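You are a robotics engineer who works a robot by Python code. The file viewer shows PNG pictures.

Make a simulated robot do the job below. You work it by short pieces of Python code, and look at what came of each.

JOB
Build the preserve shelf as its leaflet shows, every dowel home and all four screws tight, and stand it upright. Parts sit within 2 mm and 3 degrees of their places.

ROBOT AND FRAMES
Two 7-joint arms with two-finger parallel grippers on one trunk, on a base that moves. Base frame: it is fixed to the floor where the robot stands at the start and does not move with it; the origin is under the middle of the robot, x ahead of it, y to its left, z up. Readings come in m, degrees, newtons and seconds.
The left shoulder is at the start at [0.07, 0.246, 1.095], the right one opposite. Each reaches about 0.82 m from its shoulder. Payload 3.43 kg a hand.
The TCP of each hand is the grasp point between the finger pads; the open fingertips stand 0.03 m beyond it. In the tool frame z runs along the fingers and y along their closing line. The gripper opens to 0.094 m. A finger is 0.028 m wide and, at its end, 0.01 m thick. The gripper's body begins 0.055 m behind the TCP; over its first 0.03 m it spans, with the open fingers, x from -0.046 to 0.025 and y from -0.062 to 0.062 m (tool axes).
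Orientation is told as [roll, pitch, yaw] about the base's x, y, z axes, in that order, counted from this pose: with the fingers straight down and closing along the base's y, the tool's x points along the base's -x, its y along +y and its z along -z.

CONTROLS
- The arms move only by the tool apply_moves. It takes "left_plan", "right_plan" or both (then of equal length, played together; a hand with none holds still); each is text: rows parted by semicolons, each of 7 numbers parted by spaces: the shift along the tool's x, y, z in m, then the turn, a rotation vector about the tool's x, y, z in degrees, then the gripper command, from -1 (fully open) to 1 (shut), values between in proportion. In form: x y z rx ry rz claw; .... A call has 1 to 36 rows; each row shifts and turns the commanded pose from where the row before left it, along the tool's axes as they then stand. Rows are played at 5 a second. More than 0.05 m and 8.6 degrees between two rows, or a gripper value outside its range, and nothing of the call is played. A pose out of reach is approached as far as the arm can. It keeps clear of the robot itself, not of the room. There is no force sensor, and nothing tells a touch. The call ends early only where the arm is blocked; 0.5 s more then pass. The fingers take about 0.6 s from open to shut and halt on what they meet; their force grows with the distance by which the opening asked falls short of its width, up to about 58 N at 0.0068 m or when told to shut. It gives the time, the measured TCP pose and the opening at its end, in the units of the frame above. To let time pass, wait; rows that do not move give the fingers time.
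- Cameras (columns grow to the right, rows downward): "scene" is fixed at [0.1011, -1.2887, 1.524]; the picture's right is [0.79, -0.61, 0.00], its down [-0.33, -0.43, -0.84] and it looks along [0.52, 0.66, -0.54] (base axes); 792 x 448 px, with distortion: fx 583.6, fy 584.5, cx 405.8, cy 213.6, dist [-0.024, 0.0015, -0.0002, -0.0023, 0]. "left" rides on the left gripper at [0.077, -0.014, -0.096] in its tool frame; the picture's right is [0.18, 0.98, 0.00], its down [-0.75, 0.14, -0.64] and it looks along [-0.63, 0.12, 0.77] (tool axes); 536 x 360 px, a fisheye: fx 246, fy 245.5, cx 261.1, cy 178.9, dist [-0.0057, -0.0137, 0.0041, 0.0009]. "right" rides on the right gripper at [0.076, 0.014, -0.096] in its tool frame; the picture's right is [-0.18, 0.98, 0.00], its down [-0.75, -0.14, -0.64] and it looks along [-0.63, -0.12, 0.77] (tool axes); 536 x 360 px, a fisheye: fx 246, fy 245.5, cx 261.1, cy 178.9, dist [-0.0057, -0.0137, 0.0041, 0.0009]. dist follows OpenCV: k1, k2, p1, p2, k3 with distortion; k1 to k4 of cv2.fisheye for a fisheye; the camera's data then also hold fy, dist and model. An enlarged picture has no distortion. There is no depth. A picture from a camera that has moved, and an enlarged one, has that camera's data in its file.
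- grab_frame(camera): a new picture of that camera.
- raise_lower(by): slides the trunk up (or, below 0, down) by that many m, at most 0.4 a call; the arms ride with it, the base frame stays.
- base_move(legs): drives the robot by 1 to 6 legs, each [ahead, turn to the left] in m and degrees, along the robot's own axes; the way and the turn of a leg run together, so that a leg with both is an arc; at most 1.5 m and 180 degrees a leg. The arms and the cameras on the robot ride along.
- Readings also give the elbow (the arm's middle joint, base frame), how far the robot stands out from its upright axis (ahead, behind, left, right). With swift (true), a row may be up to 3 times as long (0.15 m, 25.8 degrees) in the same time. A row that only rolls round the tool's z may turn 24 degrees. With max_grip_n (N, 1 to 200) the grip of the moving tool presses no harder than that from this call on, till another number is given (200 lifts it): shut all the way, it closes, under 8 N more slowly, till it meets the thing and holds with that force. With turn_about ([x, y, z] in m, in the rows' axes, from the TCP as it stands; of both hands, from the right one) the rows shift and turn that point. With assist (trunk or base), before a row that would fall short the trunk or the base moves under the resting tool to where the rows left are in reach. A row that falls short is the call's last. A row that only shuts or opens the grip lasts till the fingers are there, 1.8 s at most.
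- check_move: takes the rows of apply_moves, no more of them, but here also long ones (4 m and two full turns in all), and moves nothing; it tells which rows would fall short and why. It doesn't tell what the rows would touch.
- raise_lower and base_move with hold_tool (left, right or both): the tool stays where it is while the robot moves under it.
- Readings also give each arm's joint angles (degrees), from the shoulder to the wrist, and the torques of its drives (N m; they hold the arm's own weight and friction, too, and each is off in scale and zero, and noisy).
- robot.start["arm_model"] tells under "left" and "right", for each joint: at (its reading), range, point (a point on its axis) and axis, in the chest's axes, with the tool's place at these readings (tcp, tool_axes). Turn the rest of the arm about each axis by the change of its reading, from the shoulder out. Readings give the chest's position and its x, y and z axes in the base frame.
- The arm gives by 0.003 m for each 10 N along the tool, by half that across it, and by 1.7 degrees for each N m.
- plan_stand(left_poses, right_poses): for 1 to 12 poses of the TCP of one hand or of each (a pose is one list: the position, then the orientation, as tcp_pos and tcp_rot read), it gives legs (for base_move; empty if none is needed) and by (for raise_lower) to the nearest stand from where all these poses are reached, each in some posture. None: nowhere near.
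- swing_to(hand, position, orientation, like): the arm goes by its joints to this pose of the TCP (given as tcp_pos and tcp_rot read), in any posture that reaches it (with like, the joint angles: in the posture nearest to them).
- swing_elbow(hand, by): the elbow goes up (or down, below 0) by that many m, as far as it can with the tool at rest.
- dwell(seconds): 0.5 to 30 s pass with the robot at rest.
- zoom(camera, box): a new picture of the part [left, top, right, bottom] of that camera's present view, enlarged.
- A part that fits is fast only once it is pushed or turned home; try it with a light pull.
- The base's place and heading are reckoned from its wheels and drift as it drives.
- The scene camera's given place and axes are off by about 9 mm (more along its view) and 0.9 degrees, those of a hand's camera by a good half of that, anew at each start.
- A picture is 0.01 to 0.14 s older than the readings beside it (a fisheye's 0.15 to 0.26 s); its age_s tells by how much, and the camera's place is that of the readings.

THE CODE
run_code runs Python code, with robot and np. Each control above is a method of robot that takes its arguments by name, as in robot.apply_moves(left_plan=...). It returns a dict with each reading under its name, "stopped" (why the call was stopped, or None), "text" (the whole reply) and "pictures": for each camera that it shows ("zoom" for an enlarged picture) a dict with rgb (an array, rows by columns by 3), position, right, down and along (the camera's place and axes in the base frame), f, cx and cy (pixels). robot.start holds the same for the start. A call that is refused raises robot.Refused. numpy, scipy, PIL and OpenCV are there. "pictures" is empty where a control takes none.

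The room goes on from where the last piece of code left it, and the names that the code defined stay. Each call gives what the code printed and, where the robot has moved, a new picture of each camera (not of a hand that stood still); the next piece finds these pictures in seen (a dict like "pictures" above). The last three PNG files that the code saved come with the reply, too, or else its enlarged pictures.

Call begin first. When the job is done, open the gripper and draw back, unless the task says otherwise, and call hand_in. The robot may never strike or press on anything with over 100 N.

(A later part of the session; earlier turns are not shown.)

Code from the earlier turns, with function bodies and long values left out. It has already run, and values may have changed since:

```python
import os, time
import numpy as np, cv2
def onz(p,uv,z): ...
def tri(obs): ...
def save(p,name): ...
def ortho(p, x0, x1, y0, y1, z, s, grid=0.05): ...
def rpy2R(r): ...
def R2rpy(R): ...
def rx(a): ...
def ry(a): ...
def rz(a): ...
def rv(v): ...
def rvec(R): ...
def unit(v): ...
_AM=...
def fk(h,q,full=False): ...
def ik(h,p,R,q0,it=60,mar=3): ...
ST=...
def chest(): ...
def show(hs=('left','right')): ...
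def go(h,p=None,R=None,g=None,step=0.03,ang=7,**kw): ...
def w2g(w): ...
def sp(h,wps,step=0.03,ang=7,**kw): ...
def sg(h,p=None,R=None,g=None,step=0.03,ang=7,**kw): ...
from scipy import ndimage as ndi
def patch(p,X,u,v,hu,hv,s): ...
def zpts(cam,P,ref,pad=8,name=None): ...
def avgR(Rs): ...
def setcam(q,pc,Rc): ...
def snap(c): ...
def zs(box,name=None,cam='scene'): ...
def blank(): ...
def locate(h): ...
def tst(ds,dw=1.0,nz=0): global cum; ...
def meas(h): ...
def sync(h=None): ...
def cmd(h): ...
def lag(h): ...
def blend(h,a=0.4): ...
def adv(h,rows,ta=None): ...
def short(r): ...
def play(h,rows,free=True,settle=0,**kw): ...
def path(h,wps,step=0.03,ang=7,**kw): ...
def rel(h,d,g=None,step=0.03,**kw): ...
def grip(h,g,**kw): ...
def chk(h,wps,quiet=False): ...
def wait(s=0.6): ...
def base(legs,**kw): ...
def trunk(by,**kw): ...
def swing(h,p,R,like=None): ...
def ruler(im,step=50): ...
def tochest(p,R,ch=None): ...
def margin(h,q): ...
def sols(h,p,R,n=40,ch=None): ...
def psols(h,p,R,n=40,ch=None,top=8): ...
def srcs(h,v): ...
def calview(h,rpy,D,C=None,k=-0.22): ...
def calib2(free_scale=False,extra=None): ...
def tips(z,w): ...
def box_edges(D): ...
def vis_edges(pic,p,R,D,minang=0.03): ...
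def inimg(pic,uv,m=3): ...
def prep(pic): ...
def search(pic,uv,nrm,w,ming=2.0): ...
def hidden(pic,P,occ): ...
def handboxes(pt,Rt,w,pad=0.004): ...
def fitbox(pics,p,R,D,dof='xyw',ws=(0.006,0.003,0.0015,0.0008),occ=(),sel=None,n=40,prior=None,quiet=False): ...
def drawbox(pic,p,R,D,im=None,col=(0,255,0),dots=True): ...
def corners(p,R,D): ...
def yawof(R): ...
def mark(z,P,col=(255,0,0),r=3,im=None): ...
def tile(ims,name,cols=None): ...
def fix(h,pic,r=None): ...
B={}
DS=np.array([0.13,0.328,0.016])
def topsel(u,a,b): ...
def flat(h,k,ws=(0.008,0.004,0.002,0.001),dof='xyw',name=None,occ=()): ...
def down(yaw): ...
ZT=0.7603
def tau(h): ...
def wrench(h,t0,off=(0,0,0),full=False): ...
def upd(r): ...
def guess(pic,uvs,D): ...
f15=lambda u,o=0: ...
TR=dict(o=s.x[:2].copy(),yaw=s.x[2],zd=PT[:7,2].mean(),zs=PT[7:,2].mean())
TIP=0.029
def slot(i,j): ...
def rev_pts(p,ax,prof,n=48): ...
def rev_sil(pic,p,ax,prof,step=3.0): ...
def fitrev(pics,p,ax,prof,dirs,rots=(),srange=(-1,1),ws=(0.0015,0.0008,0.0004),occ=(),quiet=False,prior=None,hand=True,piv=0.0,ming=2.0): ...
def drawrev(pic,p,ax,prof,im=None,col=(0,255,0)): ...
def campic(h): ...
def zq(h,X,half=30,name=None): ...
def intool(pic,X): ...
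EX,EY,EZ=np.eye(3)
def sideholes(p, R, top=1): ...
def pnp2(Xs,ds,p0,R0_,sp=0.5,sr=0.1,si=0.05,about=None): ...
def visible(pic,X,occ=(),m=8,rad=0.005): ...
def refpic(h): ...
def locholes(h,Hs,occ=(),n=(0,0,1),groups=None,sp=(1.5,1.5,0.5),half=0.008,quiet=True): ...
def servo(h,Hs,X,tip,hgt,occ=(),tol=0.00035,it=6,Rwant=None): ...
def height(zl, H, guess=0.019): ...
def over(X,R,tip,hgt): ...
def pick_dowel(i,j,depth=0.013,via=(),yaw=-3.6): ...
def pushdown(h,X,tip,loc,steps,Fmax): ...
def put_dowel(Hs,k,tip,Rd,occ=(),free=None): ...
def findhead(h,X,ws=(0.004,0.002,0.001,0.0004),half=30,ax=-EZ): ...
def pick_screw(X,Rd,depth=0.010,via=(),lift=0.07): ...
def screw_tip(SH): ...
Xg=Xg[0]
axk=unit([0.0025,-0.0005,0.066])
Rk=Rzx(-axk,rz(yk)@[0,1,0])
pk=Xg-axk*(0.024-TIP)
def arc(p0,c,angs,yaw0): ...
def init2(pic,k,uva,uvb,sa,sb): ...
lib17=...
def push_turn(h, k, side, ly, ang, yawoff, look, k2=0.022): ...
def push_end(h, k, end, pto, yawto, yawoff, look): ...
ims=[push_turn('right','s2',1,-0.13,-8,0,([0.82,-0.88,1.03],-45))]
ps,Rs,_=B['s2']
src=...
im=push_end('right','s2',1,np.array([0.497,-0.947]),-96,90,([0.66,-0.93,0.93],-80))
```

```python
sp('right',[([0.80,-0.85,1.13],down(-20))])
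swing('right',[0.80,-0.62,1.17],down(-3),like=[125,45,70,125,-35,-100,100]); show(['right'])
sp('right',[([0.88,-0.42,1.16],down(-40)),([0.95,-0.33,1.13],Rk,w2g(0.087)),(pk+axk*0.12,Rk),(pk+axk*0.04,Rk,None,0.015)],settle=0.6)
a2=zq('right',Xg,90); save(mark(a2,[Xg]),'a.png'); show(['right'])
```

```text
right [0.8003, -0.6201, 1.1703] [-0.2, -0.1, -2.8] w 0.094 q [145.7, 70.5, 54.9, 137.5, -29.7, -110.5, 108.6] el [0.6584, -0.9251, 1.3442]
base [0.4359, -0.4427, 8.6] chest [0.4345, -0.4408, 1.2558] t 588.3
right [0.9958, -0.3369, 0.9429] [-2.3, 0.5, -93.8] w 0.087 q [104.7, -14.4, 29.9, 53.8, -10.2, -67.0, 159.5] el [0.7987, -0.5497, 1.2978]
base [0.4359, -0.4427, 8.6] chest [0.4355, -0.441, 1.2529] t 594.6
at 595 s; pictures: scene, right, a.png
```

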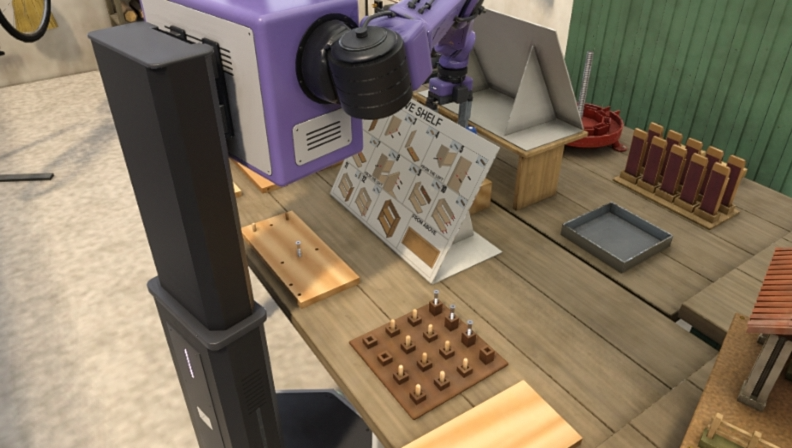

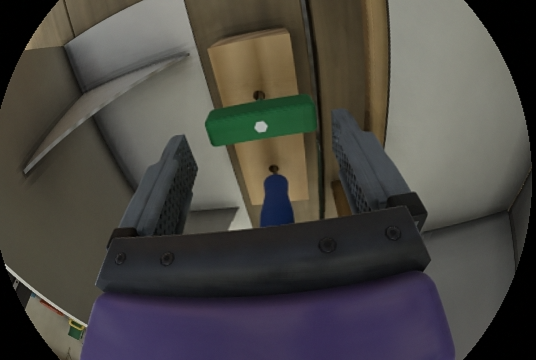

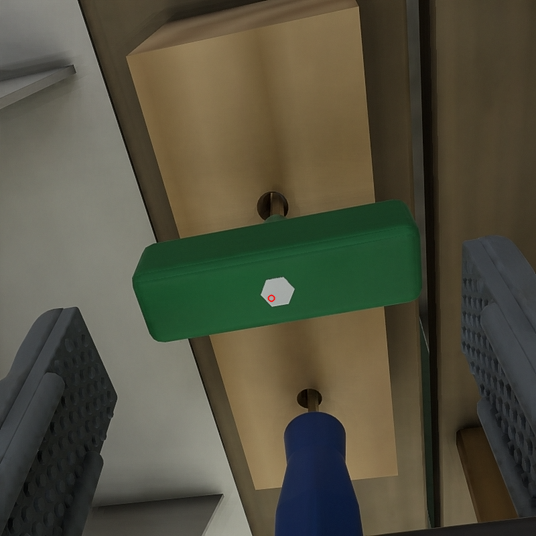

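```python
lib18='''
def keymark(z):
    f=z['rgb'].astype(np.float32); g=(f[...,1]>1.45*f[...,0])&(f[...,1]>1.15*f[...,2])&(f[...,1]>25)
    g=ndi.binary_opening(g,iterations=2); lab,k=ndi.label(g); G=lab==(1+np.argmax(ndi.sum(g,lab,range(1,k+1))))
    hl=ndi.binary_fill_holes(G)&~G; lab,k=ndi.label(hl)
    if k==0: return None,G
    m=lab==(1+np.argmax(ndi.sum(hl*f[...,0],lab,range(1,k+1)))); m=ndi.binary_dilation(m,iterations=3)
    lo=np.median(f[...,0][ndi.binary_dilation(m,iterations=3)&~m]); hi=np.percentile(f[...,0][m],80)
    w=np.clip((f[...,0]-lo)/(hi-lo),0,1)*m; yy,xx=np.mgrid[:w.shape[0],:w.shape[1]]
    return np.array([(w*xx).sum(),(w*yy).sum()])/w.sum(),ndi.binary_fill_holes(G)
'''
open('lib18.py','w').write(lib18); exec(lib18)
uv,G=keymark(a2); Xg2=onz(a2,[uv],Xg[2])[0]; print(Xg2-Xg)
pk2=pk+(Xg2-Xg)*0.7
go('right',pk2,Rk,step=0.008,settle=0.5)
grip('right',1,settle=0.5); print(ST.r['right_width'],lag('right'))
go('right',pk2+axk*0.09,step=0.008,settle=0.6)
pt,Rt=meas('right')
k1=zq('right',pt+Rt@[0,0,0.09],28); k1b=zq('right',pt+Rt@[0,0,0.015],75); k2=zq('left',pt+Rt@[0,0,0.075],48)
tile([ruler(k1['rgb']),ruler(k1b['rgb']),ruler(k2['rgb'])],'a.png')
```

```text
[0.002  0.0015 0.    ]
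0.0748 [-0.2734 -0.1527 -0.1857 -0.0285 -0.1048  0.1158]
at 602 s; pictures: scene, right, a.png
```

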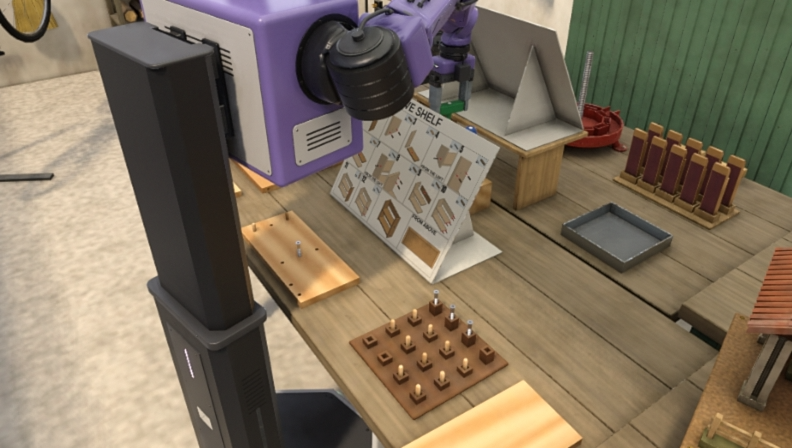

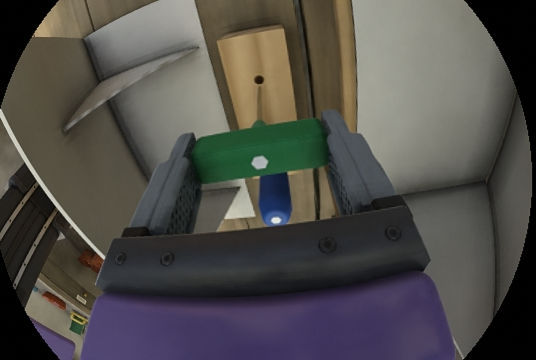

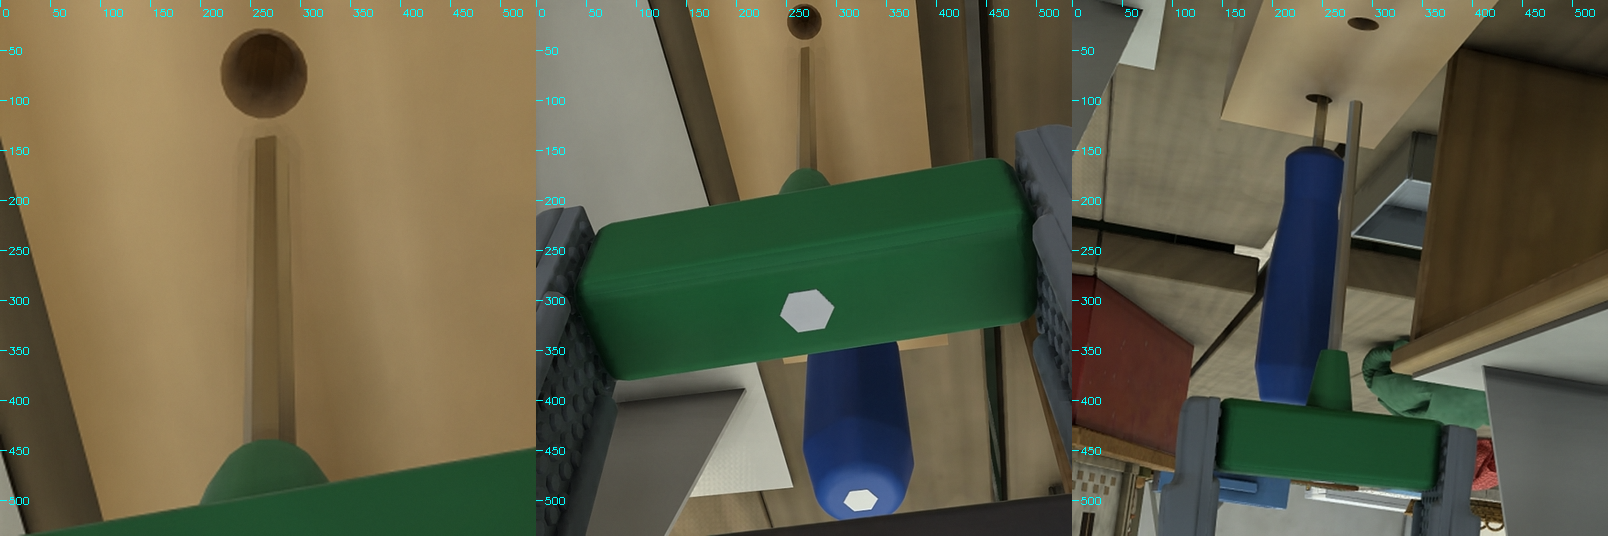

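```python
X,e=tri([(k1,(266,137)),(k2,(284,101))]); print('tip near edge',intool(k1,X)*1000,e)
uv,G=keymark(k1b); X2,e=tri([(k1b,uv),(k2,(256,485))]); print('mark',intool(k1,X2)*1000,e)
KT=intool(k1,X)-[0.002,0,0]; KM=intool(k1,X2); print(np.linalg.norm(KT-KM))
KEYREF=dict(k1=k1,k1b=k1b,KT=KT.copy(),KM=KM.copy())
sp('right',[(pk2+axk*0.22,None),([0.95,-0.34,1.23],down(-80)),([0.85,-0.5,1.23],down(-30))])
sp('left',[([0.90,0.03,1.06],rpy2R([0,-25,-50])),([0.76,0.06,1.15],down(7))])
base([[0,-10],[-0.27,0]])
trunk(-0.13); show()
```

```text
tip near edge [ -1.649   -0.3039 135.5833] [0.0004095740303431521, 0.0004095740303432743]
mark [1.8292 1.8441 4.3993] [0.0013396845369493024, 0.0013396845369490484]
0.13131592752130147
base [0.1632, -0.4288, -1.7] out [0.456, 0.272, 0.599, 0.457]
chest [0.1638, -0.4325, 1.1211]
left [0.5718, 0.0051, 1.0219] [0.0, -0.2, -3.1] w 0.0941 q [115.8, 93.5, 80.0, 113.7, -36.4, -132.4, 68.3] el [0.2598, 0.1, 1.1219]
right [0.562, -0.5639, 1.098] [0.0, -0.1, -39.9] w 0.0748 q [154.4, 32.1, 49.4, 113.8, -14.2, -91.3, 121.0] el [0.353, -0.8209, 1.3478]
base [0.1632, -0.4288, -1.7] chest [0.1638, -0.4325, 1.1211] t 616.0
at 616 s; pictures: scene, right, left
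```

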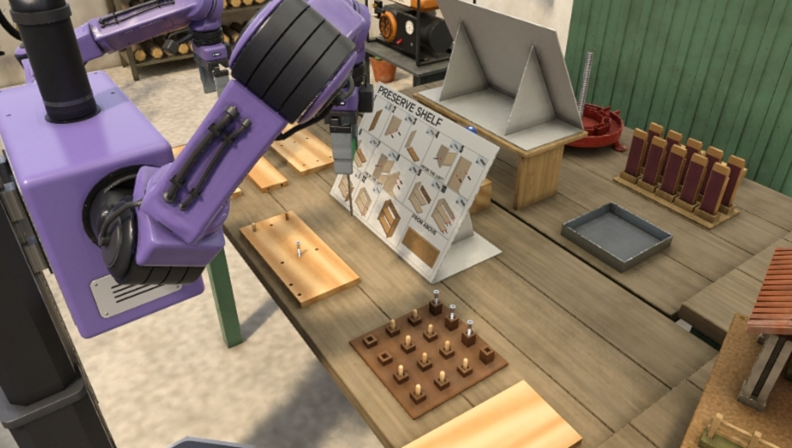

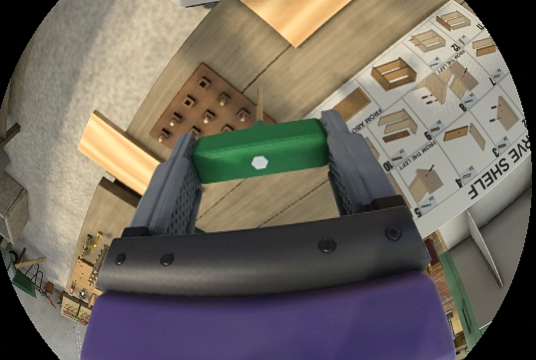

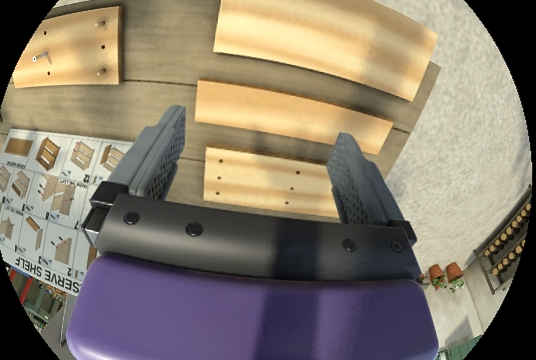

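```python
KM=np.array([0.0013,0.0005,0.0048]); kax=unit(KT-KM)
def keyR(R,kax):
    # tool orientation that puts the key's own axis where R's z points
    v=np.cross(kax,EZ); return R@rv(unit(v)*np.degrees(np.arcsin(np.linalg.norm(v))))
ZSOCK=0.7888
S=slot(3,3); S[2]=ZSOCK
Rp=keyR(down(-48.6),kax); print(Rp@kax)
sp('right',[(over(S,Rp,KT,0.09),Rp),(over(S,Rp,KT,0.02),Rp)],settle=0.6)
z=zq('right',S,24)
def sockfit(z,S,side=0.0095):
    p,R,D=fitbox([z],S-[0,0,0.0001],rz(TR['yaw']),np.array([side,side,0.0002]),dof='xy',ws=(0.002,0.001,0.0004),sel=topsel,n=60); return p+[0,0,0.0001]
im,ok=patch(z,S,rz(TR['yaw'])[:,0],-rz(TR['yaw'])[:,1],0.014,0.014,0.00005)
tile([mark(z,[S,z['tp']+z['tR']@KT]),ruler(im,40)],'a.png')
```

```text
[-0.  0. -1.]
at 620 s; pictures: scene, right, a.png
```

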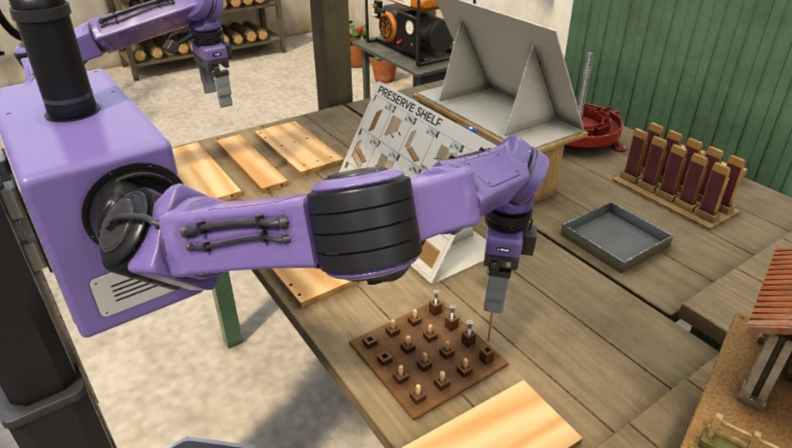

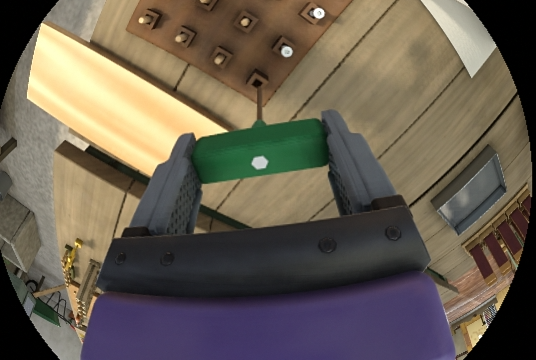

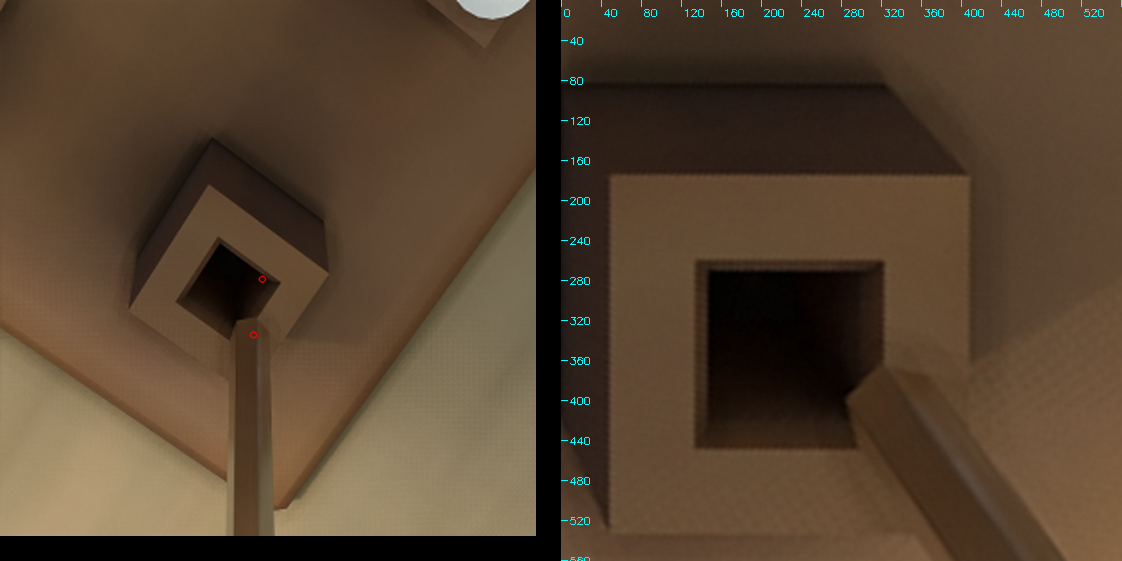

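```python
off=rz(TR['yaw'])@np.array([-0.00255,-0.0037,0]); S=S+off; TR['o']=TR['o']+off[:2]
S2=sockfit(z,S,0.0094); print((S2-S)*1000)
e=S+[0,0,0.003]-(z['tp']+z['tR']@KT); rel('right',e,step=0.008,settle=0.5,free=False)
t0=tau('right')
rel('right',[0,0,-0.022],step=0.004,settle=0.5,free=False); print(wrench('right',t0),lag('right'))
def lean_rows(piv,axis,ang,n=5):
    p,R=cmd('right'); return [(piv+rv(axis*a)@(p-piv),rv(axis*a)@R) for a in np.linspace(0,ang,n+1)[1:]]
ld=rz(TR['yaw'])@unit([1,-1,0]); lax=np.cross(EZ,ld)
piv=S-[0,0,0.0115]
sp('right',lean_rows(piv,lax,14,7),settle=0.5,free=False); print(lag('right'))
t0=tau('right')
for k in range(3):
    rel('right',cmd('right')[1]@kax*0.0015,settle=0.5,free=False); F=wrench('right',t0); print(F,lag('right'))
    if F[2]>2: break
z=zq('right',S,24,'a.png')
```

```text
fit n=44 inl=0.98 rms=0.034 sd [0.0134 0.0126]
[-0.0674 -0.0024  0.    ]
[-0.4768  0.0859  1.0046] [ 1.1853 -1.1357 -0.0735  0.0407  0.1177 -0.1229]
[ 0.2645 -0.1623  0.2975 -0.2619  0.1387  0.2237]
[-1.4047  0.0421  4.3277] [-0.1077  0.068  -1.0842 -0.2344  0.0084  0.2055]
at 627 s; pictures: scene, right, a.png
```

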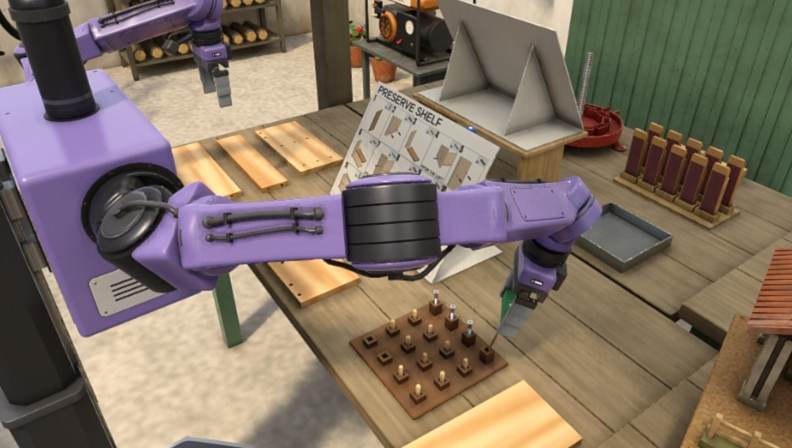

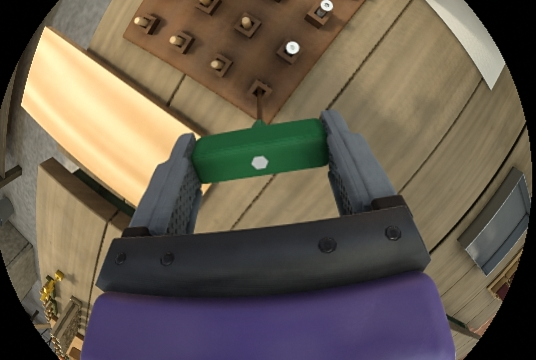

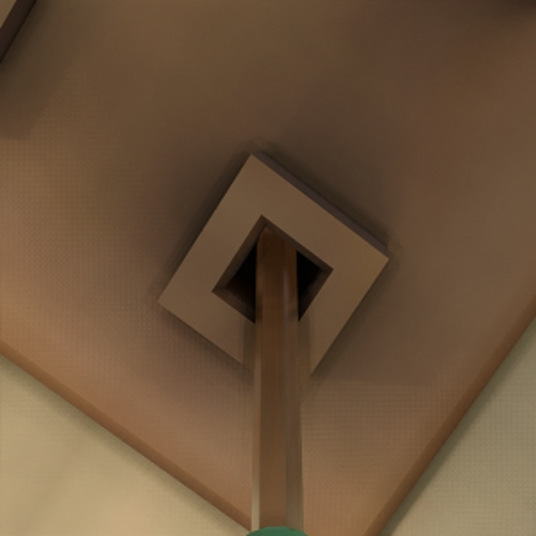

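```python
rel('right',-cmd('right')[1]@kax*0.001,settle=0.5,free=False)
PARK=dict(pose=meas('right'),S=S.copy())
grip('right',w2g(0.079),settle=0.5)
grip('right',w2g(0.09),settle=1.0)
pt,Rt=meas('right'); k1b=zq('right',pt+Rt@[0,0,0.015],75)
rel('right',-Rt[:,2]*0.045,step=0.01,settle=0.6)
k3=zq('right',pt+Rt@[0,0,0.04],75); z=zs([455,270,545,375])
tile([k1b['rgb'],k3['rgb'],z['rgb'][:,130:660]],'a.png')
```

```text
at 633 s; pictures: scene, right, a.png
```

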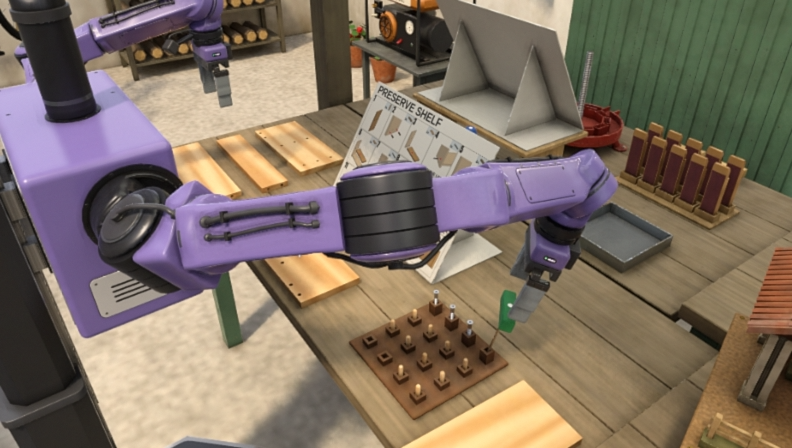

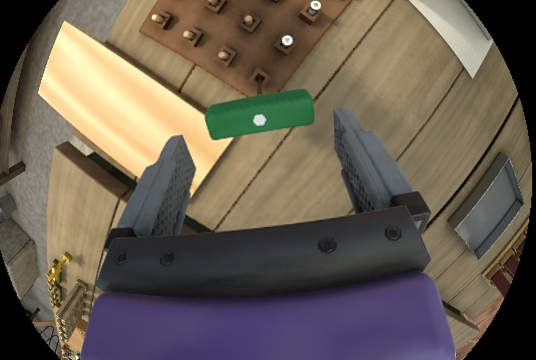

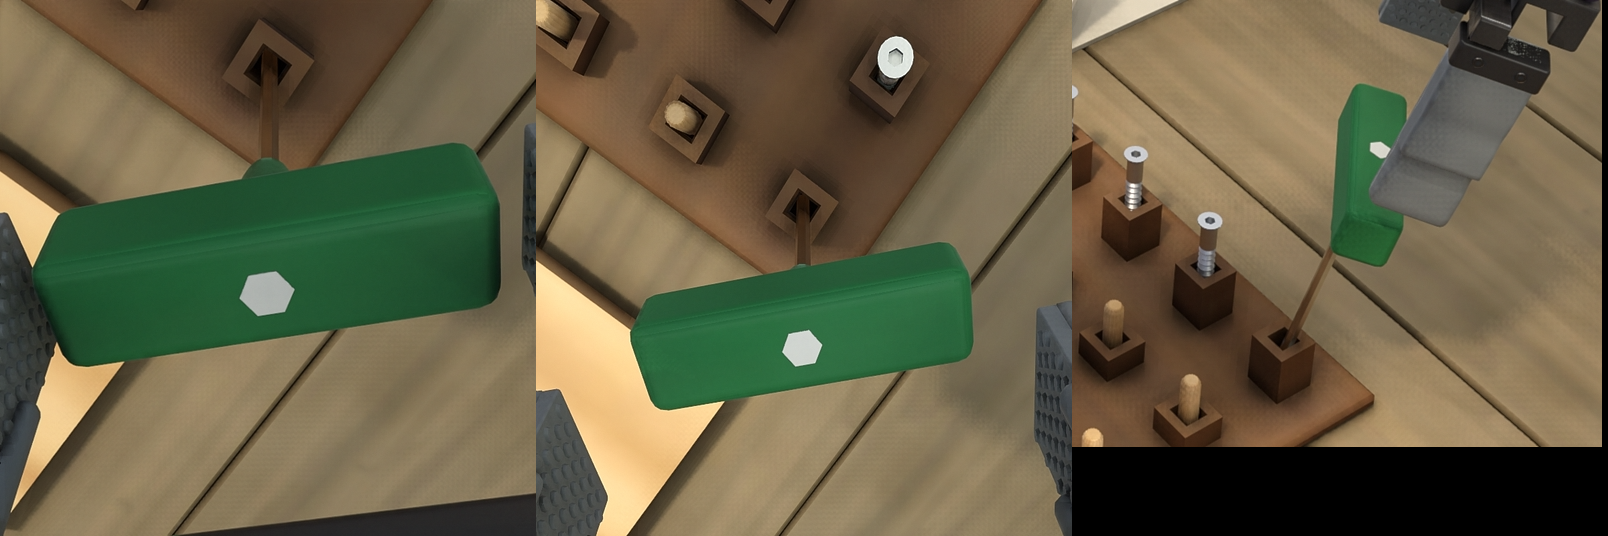

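```python
sp('right',[([0.66,-0.80,1.02],down(-30)),([0.52,-0.68,1.0],down(-3))])
lib19='''
def hor(rho,yaw=-3.0,pitch=0): return rz(yaw)@ry(pitch)@rx(rho)@rpy2R([0,-90,0])
def chat(z=None,dx=0):
    c,R=chest(); c=c+R[:,0]*dx
    if z is not None: c[2]=z
    return c,R
def ikc(h,p,R,q,ch):
    # continue from q, drifting away from the joint limits
    pc,Rc=tochest(p,R,ch); lim=_AM[h][5]; mid=lim.mean(1); hw=(lim[:,1]-lim[:,0])/2
    q=ik(h,pc,Rc,q,it=25,mar=1)
    if q is None: return None
    for _ in range(2):
        pp,RR,pts,axs=fk(h,q,True); J=np.r_[np.cross(axs,pp-pts).T,axs.T]; nv=np.linalg.svd(J)[2][-1]
        g=(((q-mid)/hw)**7/hw)@nv; q2=ik(h,pc,Rc,q-nv*np.clip(g*1500,-3,3),it=8,mar=1)
        if q2 is not None: q=q2
    return q
def track(h,q,seq):
    out=[];mm=999
    for (p0,Ra,c0),(p1,Rb,c1) in zip(seq[:-1],seq[1:]):
        v=rvec(Ra.T@Rb); n=int(max(1,np.linalg.norm(v)/12,np.linalg.norm(np.array(p1)-p0)/0.05,np.linalg.norm(c1[0]-c0[0])/0.05))+1
        for t in np.arange(1,n+1)/n:
            qn=ikc(h,np.array(p0)*(1-t)+np.array(p1)*t,Ra@rv(v*t),q,(c0[0]*(1-t)+c1[0]*t,c1[1]))
            if qn is None or np.abs(qn-q).max()>45: return out,-1
            q=qn; mm=min(mm,margin(h,q).min())
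        out.append(q)
    return out,mm
def plan(h,seq,n=25,top=3):
    res=[]
    for q in sols(h,seq[0][0],seq[0][1],n,seq[0][2])[:10]:
        o,m=track(h,q,seq); res.append((m,len(o),q,o))
    res.sort(key=lambda r:(-r[0],-r[1]))
    for m,k,q,o in res[:top]: print(' marg %.0f done %d/%d'%(m,k,len(seq)-1),np.round(q).astype(int),'->',np.round(o[-1]).astype(int) if o else None)
    return res
'''
open('lib19.py','w').write(lib19); exec(lib19)
t1=time.time()
for dx in (0,-0.08):
  for r0 in (0,180):
    for sgn in (-1,1):
        ch=chat(1.10,dx); chh=chat(1.25,dx)
        seq=[([0.455,0.108,0.768],hor(r0+90*sgn),ch),([0.45,0.1,0.98],hor(r0+90*sgn),chh),([0.45,0.0,1.0],hor(r0),chh),([0.499,-0.245,0.96],hor(r0),chh),([0.499,-0.3,1.0],hor(r0-90),chh),([0.499,-0.45,0.93],hor(r0-180),chh)]
        print('dx',dx,'r0',r0,'sgn',sgn); plan('left',seq,14,2)
print(time.time()-t1)
```

```text
dx 0 r0 0 sgn -1
 marg -1 done 2/5 [  -2   96   94   99  123 -107  -59] -> [  -2  111   94  130  125 -107 -165]
 marg -1 done 2/5 [ 79 108  28  99  98 -86 -65] -> [  29  113   69  130  112  -93 -171]
dx 0 r0 0 sgn 1
 marg 5 done 5/5 [  77  107   29   99 -131   87 -116] -> [  34   19   71  109 -109  131   52]
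 marg 5 done 5/5 [  48   99   49   99 -127   98 -122] -> [  31   20   74  109 -109  127   53]
dx 0 r0 180 sgn -1
 marg 5 done 5/5 [ 79 108  28  99  98 -86 115] -> [  1  21 101 109 122 -93 120]
 marg 5 done 5/5 [  -8   97  100   99  124 -107  122] -> [ -7  19 109 109 113 -84 116]
dx 0 r0 180 sgn 1
 marg 5 done 5/5 [  14   97   80   99  121 -104  -59] -> [ -3  20 105 109 118 -89 118]
 marg 5 done 5/5 [ -26   97  116   99  127 -110  -57] -> [ -6  19 108 109 114 -85 116]
dx -0.08 r0 0 sgn -1
 marg 8 done 5/5 [  84   36  -29   96 -104  161   39] -> [ 47  18  69 103 -91 124  64]
 marg -1 done 4/5 [ 112   73  -20   96 -110  108   55] -> [163 140 -42 132 -91  62 -19]
dx -0.08 r0 0 sgn 1
 marg 11 done 5/5 [  96  104   22   96 -124   73 -111] -> [ 44  19  72 103 -92 122  64]
 marg -1 done 2/5 [ 10 -10 -96  96  48 102 -35] -> [ -24  -20 -126  127   75   66   81]
dx -0.08 r0 180 sgn -1
 marg 3 done 5/5 [137  83 -36  96 124 -95 117] -> [  7  19 108 103 126 -84 116]
 marg 0 done 5/5 [  89   43  -26   96 -161 -149  166] -> [  59   12   57  103 -162 -138  169]
dx -0.08 r0 180 sgn 1
 marg 11 done 5/5 [ 49  95  59  96 112 -85 -67] -> [  6  18 110 103 125 -82 115]
 marg 4 done 5/5 [ 70  96  40  96 108 -82 -68] -> [  7  18 108 103 126 -84 116]
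5.788325071334839
at 636 s; pictures: scene, right
```

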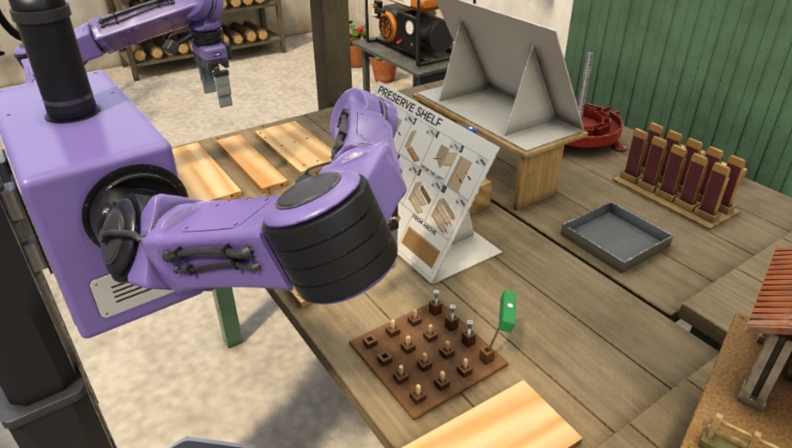

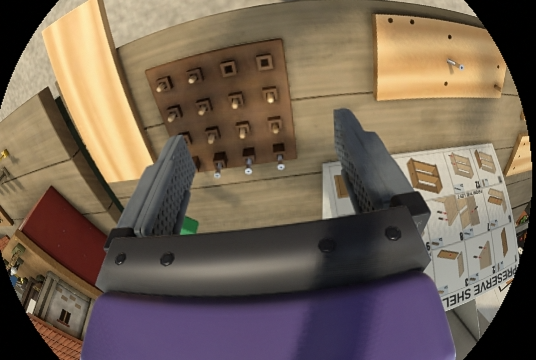

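```python
dx=-0.14
for r0,sgn in ((0,1),(180,1),(180,-1),(0,-1)):
    ch=chat(1.12,dx); chh=chat(1.24,dx); chf=chat(1.25,0)
    seq=[([0.455,0.108,0.768],hor(r0+90*sgn),ch),([0.45,0.1,0.95],hor(r0+90*sgn),ch),([0.47,0.05,1.0],hor(r0),chat(1.2,dx)),([0.499,-0.245,0.96],hor(r0),chh),([0.499,-0.3,1.0],hor(r0-90),chh),([0.499,-0.45,0.95],hor(r0-180),chh),([0.499,-0.45,0.93],hor(r0-180),chf)]
    print('r0',r0,'sgn',sgn); res=plan('left',seq,30,3)
    if res[0][0]>0:
        for q,s_ in zip([res[0][2]]+res[0][3],seq): print('     ',np.round(q).astype(int),np.round(fk('left',q,True)[2][3]+s_[2][0],2))
```

```text
r0 0 sgn 1
 marg 15 done 6/6 [ 141  100  -20   88 -119   69 -110] -> [  36   18   69  109 -109  134   51]
 marg 15 done 6/6 [  90   78   15   88 -106   90 -117] -> [  30   20   75  109 -109  126   53]
 marg 15 done 6/6 [  89   46  -15   88  -90  125 -122] -> [  37   18   68  109 -109  135   50]
      [ 141  100  -20   88 -119   69 -110] [0.08 0.1  1.06]
      [ 145   42  -50  118  -97  109 -114] [0.22 0.03 1.27]
      [135  40 -38 121 -91 113 -32] [0.26 0.02 1.33]
      [ 92  38  29 123 -75 122 -84] [ 0.33 -0.02  1.22]
      [ 81  43  49 127 -74 117  -8] [ 0.32 -0.    1.19]
      [ 56  18  70 102 -78 118  69] [ 0.33 -0.12  1.07]
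      [  36   18   69  109 -109  134   51] [ 0.39 -0.12  1.01]
r0 180 sgn 1
 marg 15 done 6/6 [ -8  85 124  88 108 -76 -70] -> [ -8  19 110 109 112 -83 115]
 marg 15 done 6/6 [ 10  86 105  88 110 -77 -69] -> [ -8  19 109 109 112 -84 116]
 marg 3 done 6/6 [139 101 -17  88  98 -68 -72] -> [ -4  20 106 109 117 -88 117]
      [ -8  85 124  88 108 -76 -70] [0.1  0.1  1.07]
      [  4 122 114 118 122 -77 -66] [0.1  0.08 1.25]
      [ 25 110 102 121 118 -64   5] [0.07 0.1  1.27]
      [ 28  60 100 123 144 -82 -46] [0.18 0.05 1.09]
      [ 13  48 118 127 144 -77  24] [0.16 0.02 1.04]
      [  6  13 120 102 124 -70 105] [ 0.14 -0.14  0.96]
      [ -8  19 110 109 112 -83 115] [ 0.2  -0.12  0.97]
r0 180 sgn -1
 marg 12 done 6/6 [ 46  86  66  88 114 -80 112] -> [ -6  19 108 109 114 -85 116]
 marg -1 done 2/6 [ 133  109   -4   88 -127   59 -104] -> [ 122  136   39  121 -142   13 -168]
 marg -1 done 2/6 [ -24   16 -142   88  120   47  -31] -> [ -28   11 -137  121   84   39  -73]
      [ 46  86  66  88 114 -80 112] [0.12 0.1  1.08]
      [ 53 118  82 118  98 -51 105] [0.   0.09 1.18]
      [ 51 110  82 121 110 -55   1] [0.03 0.1  1.24]
      [ 46  60  80 123 152 -91 -38] [0.21 0.05 1.12]
      [ 23  51 109 127 149 -83  30] [0.18 0.03 1.06]
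      [  9  15 117 102 127 -73 107] [ 0.15 -0.13  0.96]
      [ -6  19 108 109 114 -85 116] [ 0.21 -0.12  0.97]
r0 0 sgn -1
 marg 15 done 6/6 [  61   85   50   88 -111   82   65] -> [  32   20   73  109 -109  128   53]
 marg 15 done 6/6 [ 84  35 -23  88 -83 137  59] -> [  37   18   68  109 -109  135   50]
 marg 15 done 6/6 [  34   86   80   88 -112   79   66] -> [  21   22   83  109 -110  116   57]
      [  61   85   50   88 -111   82   65] [0.13 0.1  1.08]
      [  68  120   73  118 -113   44   81] [-0.02  0.08  1.16]
      [  82  115   58  121 -103   42  -25] [-0.    0.09  1.2 ]
      [ 76  52  47 123 -79 108 -88] [0.28 0.03 1.17]
      [ 69  48  61 127 -76 109 -11] [0.29 0.02 1.15]
      [ 51  19  76 102 -80 113  68] [ 0.31 -0.11  1.06]
      [  32   20   73  109 -109  128   53] [ 0.38 -0.12  1.01]
at 636 s; pictures: none, as the robot has not moved
```

```python
base([[-0.14,0]])
sg('left',[0.50,0.12,1.0],down(-3),settle=0.5)
im=flat('left','s1',ws=(0.012,0.006,0.003,0.001),dof='xyw')
pl=snap('left'); tile([im,ortho(pl,0.40,0.62,-0.2,0.36,ZT,0.0006,0.02)],'a.png')
sg('left',[0.36,0.16,1.02],down(-3))
swing('left',[0.36,0.16,0.95],hor(90),like=[100,85,5,105,-106,85,-117]); show(['left'])
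```

```text
base [0.023, -0.4305, -1.8] out [0.452, 0.272, 0.599, 0.574]
fit n=270 inl=0.68 rms=0.158 sd [0.0222 0.0362 0.013 ]
s1 [0.5094 0.1018 0.7683] yaw -3.41 
left [0.3596, 0.1588, 0.9496] [90.0, 0.2, -93.1] w 0.0941 q [69.0, 131.1, 66.8, 111.9, -137.9, 53.9, -80.4] el [-0.0552, 0.0558, 1.173]
base [0.023, -0.4305, -1.8] chest [0.0203, -0.4288, 1.1204] t 646.7
at 647 s; pictures: scene, right, left, a.png
```

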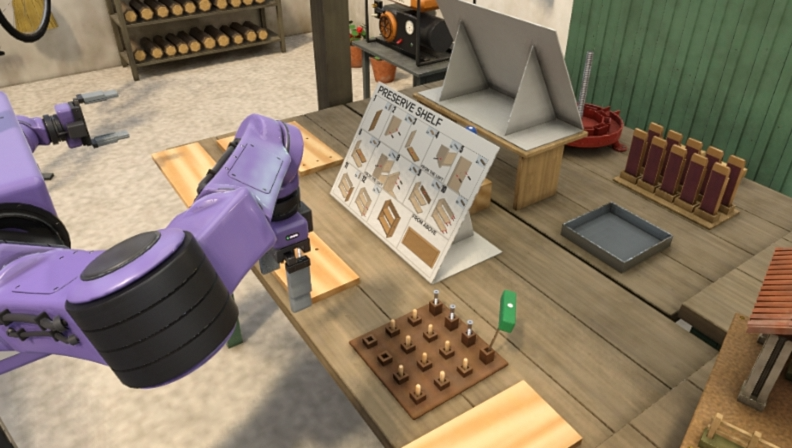

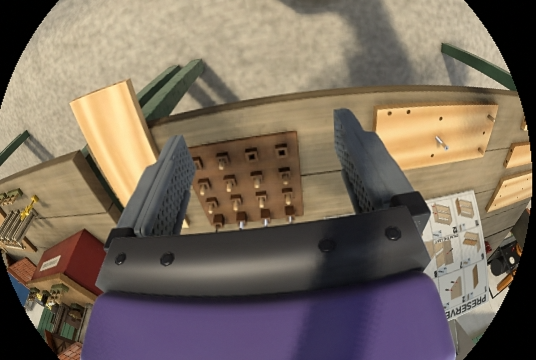

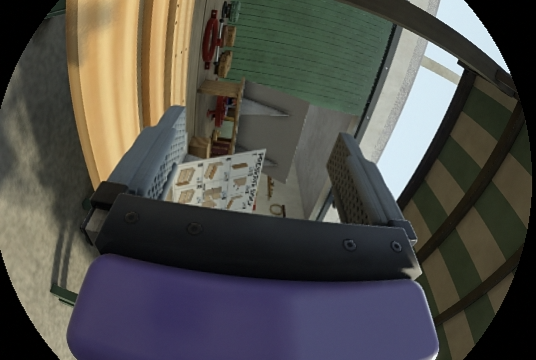

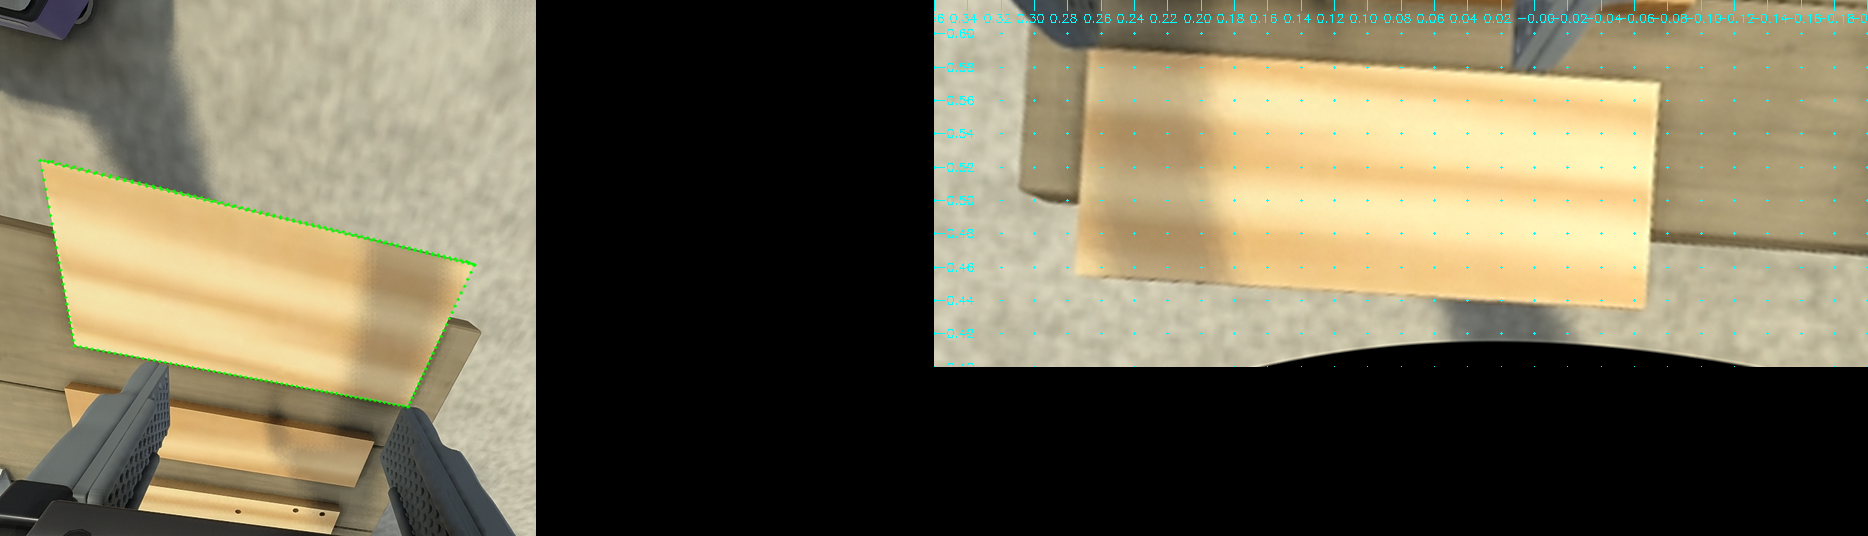

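```python
ps,Rs,_=B['s1']; ys=yawof(Rs)
pg=ps-Rs[:,0]*(0.065-0.041+TIP); print(pg)
Rg=hor(90,ys)
w1=[(pg-Rs[:,0]*0.075+[0,0,0.05],Rg,w2g(0.05)),(pg-Rs[:,0]*0.06,Rg),(pg-Rs[:,0]*0.012,Rg,None,0.012)]
ok=chk('left',w1+[(pg,Rg),(pg+[0,0,0.2],Rg),([0.47,0.05,1.0],hor(0))])
if ok: path('left',w1,settle=0.6)
show(['left']); zs([140,130,260,230],'a.png')
```

```text
[0.4565 0.1049 0.7683]
every row is in reach
left [0.4444, 0.1053, 0.7698] [89.9, -0.1, -93.1] w 0.0495 q [132.1, 102.9, -8.9, 88.7, -122.0, 66.6, -108.1] el [0.0767, 0.0977, 1.0558]
base [0.023, -0.4305, -1.8] chest [0.0215, -0.4286, 1.1226] t 650.0
at 650 s; pictures: scene, left, a.png
```

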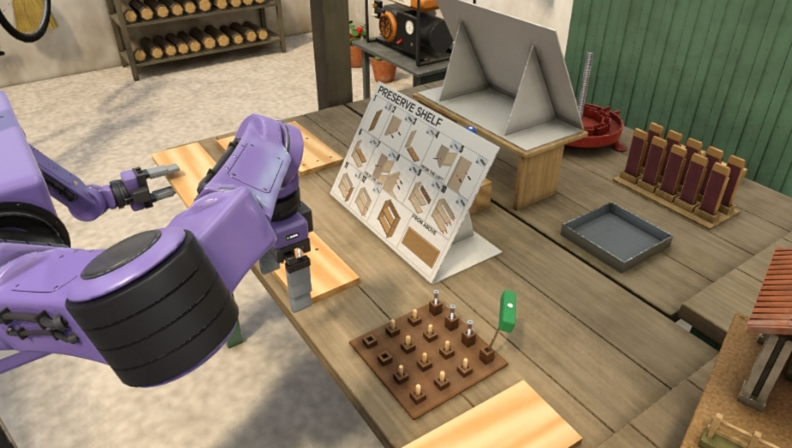

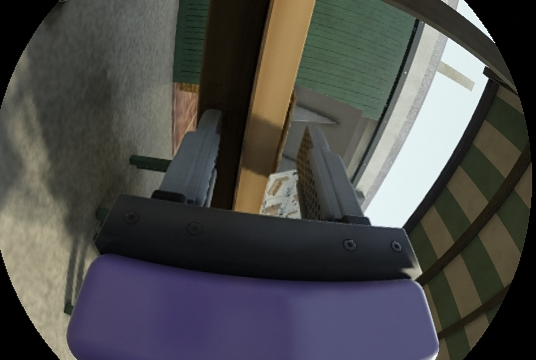

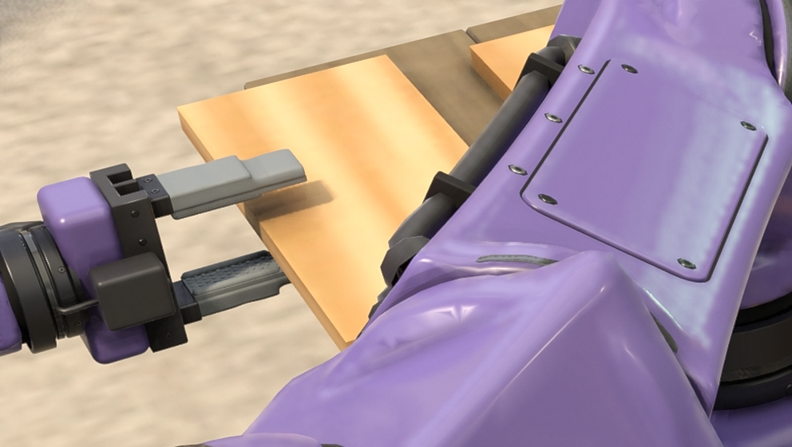

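```python
go('left',pg+[0,0,0.0003],step=0.006,settle=0.5); print(lag('left')); t0=tau('left')
grip('left',1,settle=0.5); print(ST.r['left_width'],lag('left'))
pt,Rt=meas('left'); INH=(Rt.T@(ps-pt),Rt.T@Rs)   # shelf in the left tool frame
rel('left',[0,0,0.012],step=0.004,settle=0.5); print(wrench('left',t0,(0,0,0.05)),lag('left'),ST.r['left_width'])
zs([140,130,260,230],'a.png')
sp('left',[(pg+[0,0,0.1],None,None,0.02),(pg+[0,0,0.2],None)],settle=0.5); print(INH)
```

```text
[-0.3353 -0.083  -0.46    0.0644  0.0086 -0.0477]
0.02 [-0.5149 -0.4487 -0.2339  0.0174  0.1378 -0.0822]
[ 0.5455 -0.1302 -3.248 ] [-0.3538  0.6345  0.5578  0.0066  0.0076 -0.0507] 0.02
(array([-0.0008, -0.0009,  0.0523]), array([[-0.0039,  1.    , -0.0017],
       [-0.0019,  0.0017,  1.    ],
       [ 1.    ,  0.0039,  0.0019]]))
at 657 s; pictures: scene, left, a.png
```

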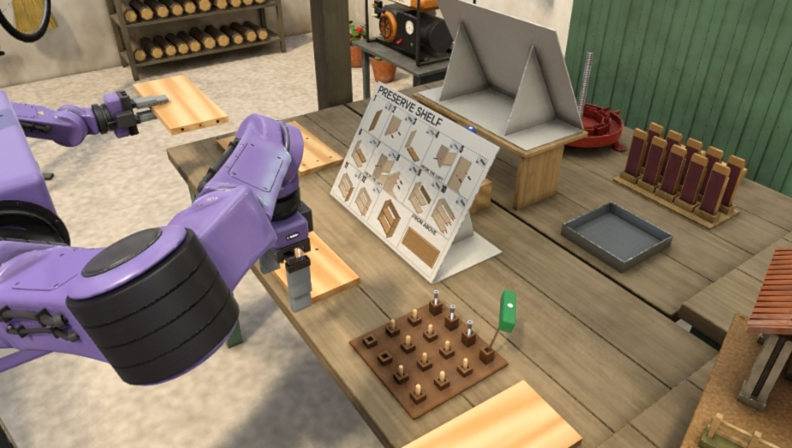

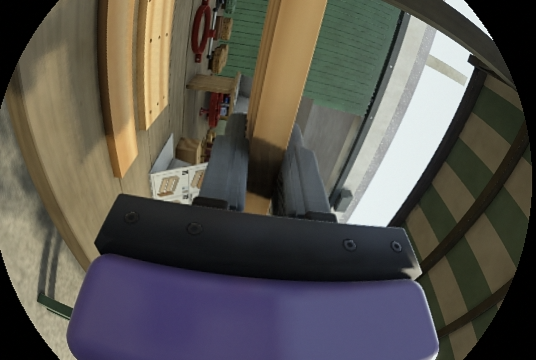

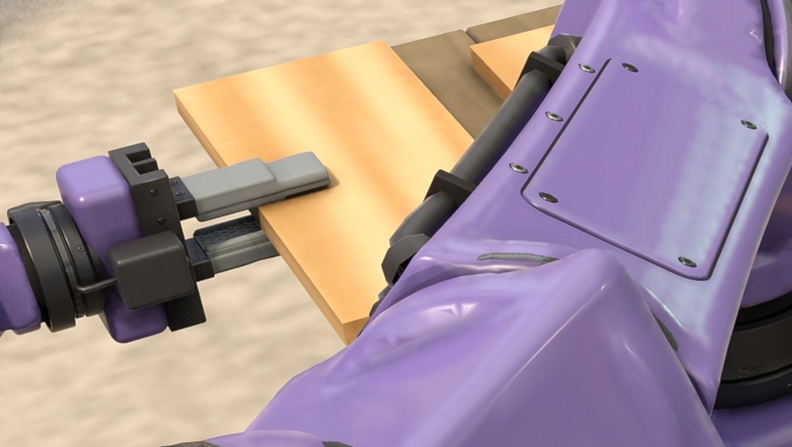

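```python
sp('left',[([0.47,0.05,1.02],hor(0))])
trunk(0.11,hold_tool='both')
sp('right',[([0.56,-0.42,1.0],down(0))],settle=0.5)
OCC=[(np.array([0.547,-0.385,0.795]),np.eye(3),np.array([0.012,0.012,0.04]))]
im=flat('right','A',ws=(0.012,0.006,0.003,0.001))
HA=sideholes(*B['A'][:2])
def boardR(RA,kind='shelf'):
    # upright shelf: local x along A's width, local y (length) down
    return np.stack([RA[:,0],-EZ,np.cross(RA[:,0],-EZ)],1)
def toolfor(pb,Rb,INH):
    Rt=Rb@INH[1].T; return pb-Rt@INH[0],Rt
Rb=boardR(B['A'][1]); pb=HA[6]+[0,0,0.164]
pt,Rt=toolfor(pb+[0,0,0.10],Rb,INH); print(pt,R2rpy(Rt))
Rr=rpy2R([0,-52,80]); pr_=np.array([0.545,-0.375,0.862])
sp('right',[([0.53,-0.46,0.93],Rr),(pr_,Rr)])
sp('left',[(pt+[0,0.08,0.0],Rt),(pt,Rt)],settle=0.6); show()
def heldpose(h='left'): 
    pt,Rt=meas(h); return pt+Rt@INH[0],Rt@INH[1]
pr=snap('right'); z=zpts('right',np.r_[corners(*heldpose(),DS)[[2,3,6,7]],HA[5:8]],pr,14)
tile([im,mark(z,HA,im=drawbox(z,*heldpose(),DS))],'a.png')
```

```text
chest [0.0204, -0.4283, 1.2303]
fit n=320 inl=1.00 rms=0.126 sd [0.0097 0.0421 0.0062]
A [ 0.5453 -0.3697  0.7683] yaw -2.90 
[ 0.4993 -0.2444  1.0398] [-23.7715 -89.755   20.9809]
left [0.4988, -0.244, 1.0416] [-135.9, -89.9, 132.7] w 0.02 q [80.4, 64.5, 56.7, 136.8, -69.5, 97.3, -95.4] el [0.2476, 0.0633, 1.193]
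right [0.5451, -0.3733, 0.8627] [-0.1, -51.8, 80.2] w 0.0896 q [63.8, 22.0, 83.9, 76.0, -59.7, -30.6, -47.3] el [0.3302, -0.7676, 1.1094]
base [0.023, -0.4306, -1.8] chest [0.0205, -0.4281, 1.2344] t 674.7
at 675 s; pictures: scene, right, left, a.png
```

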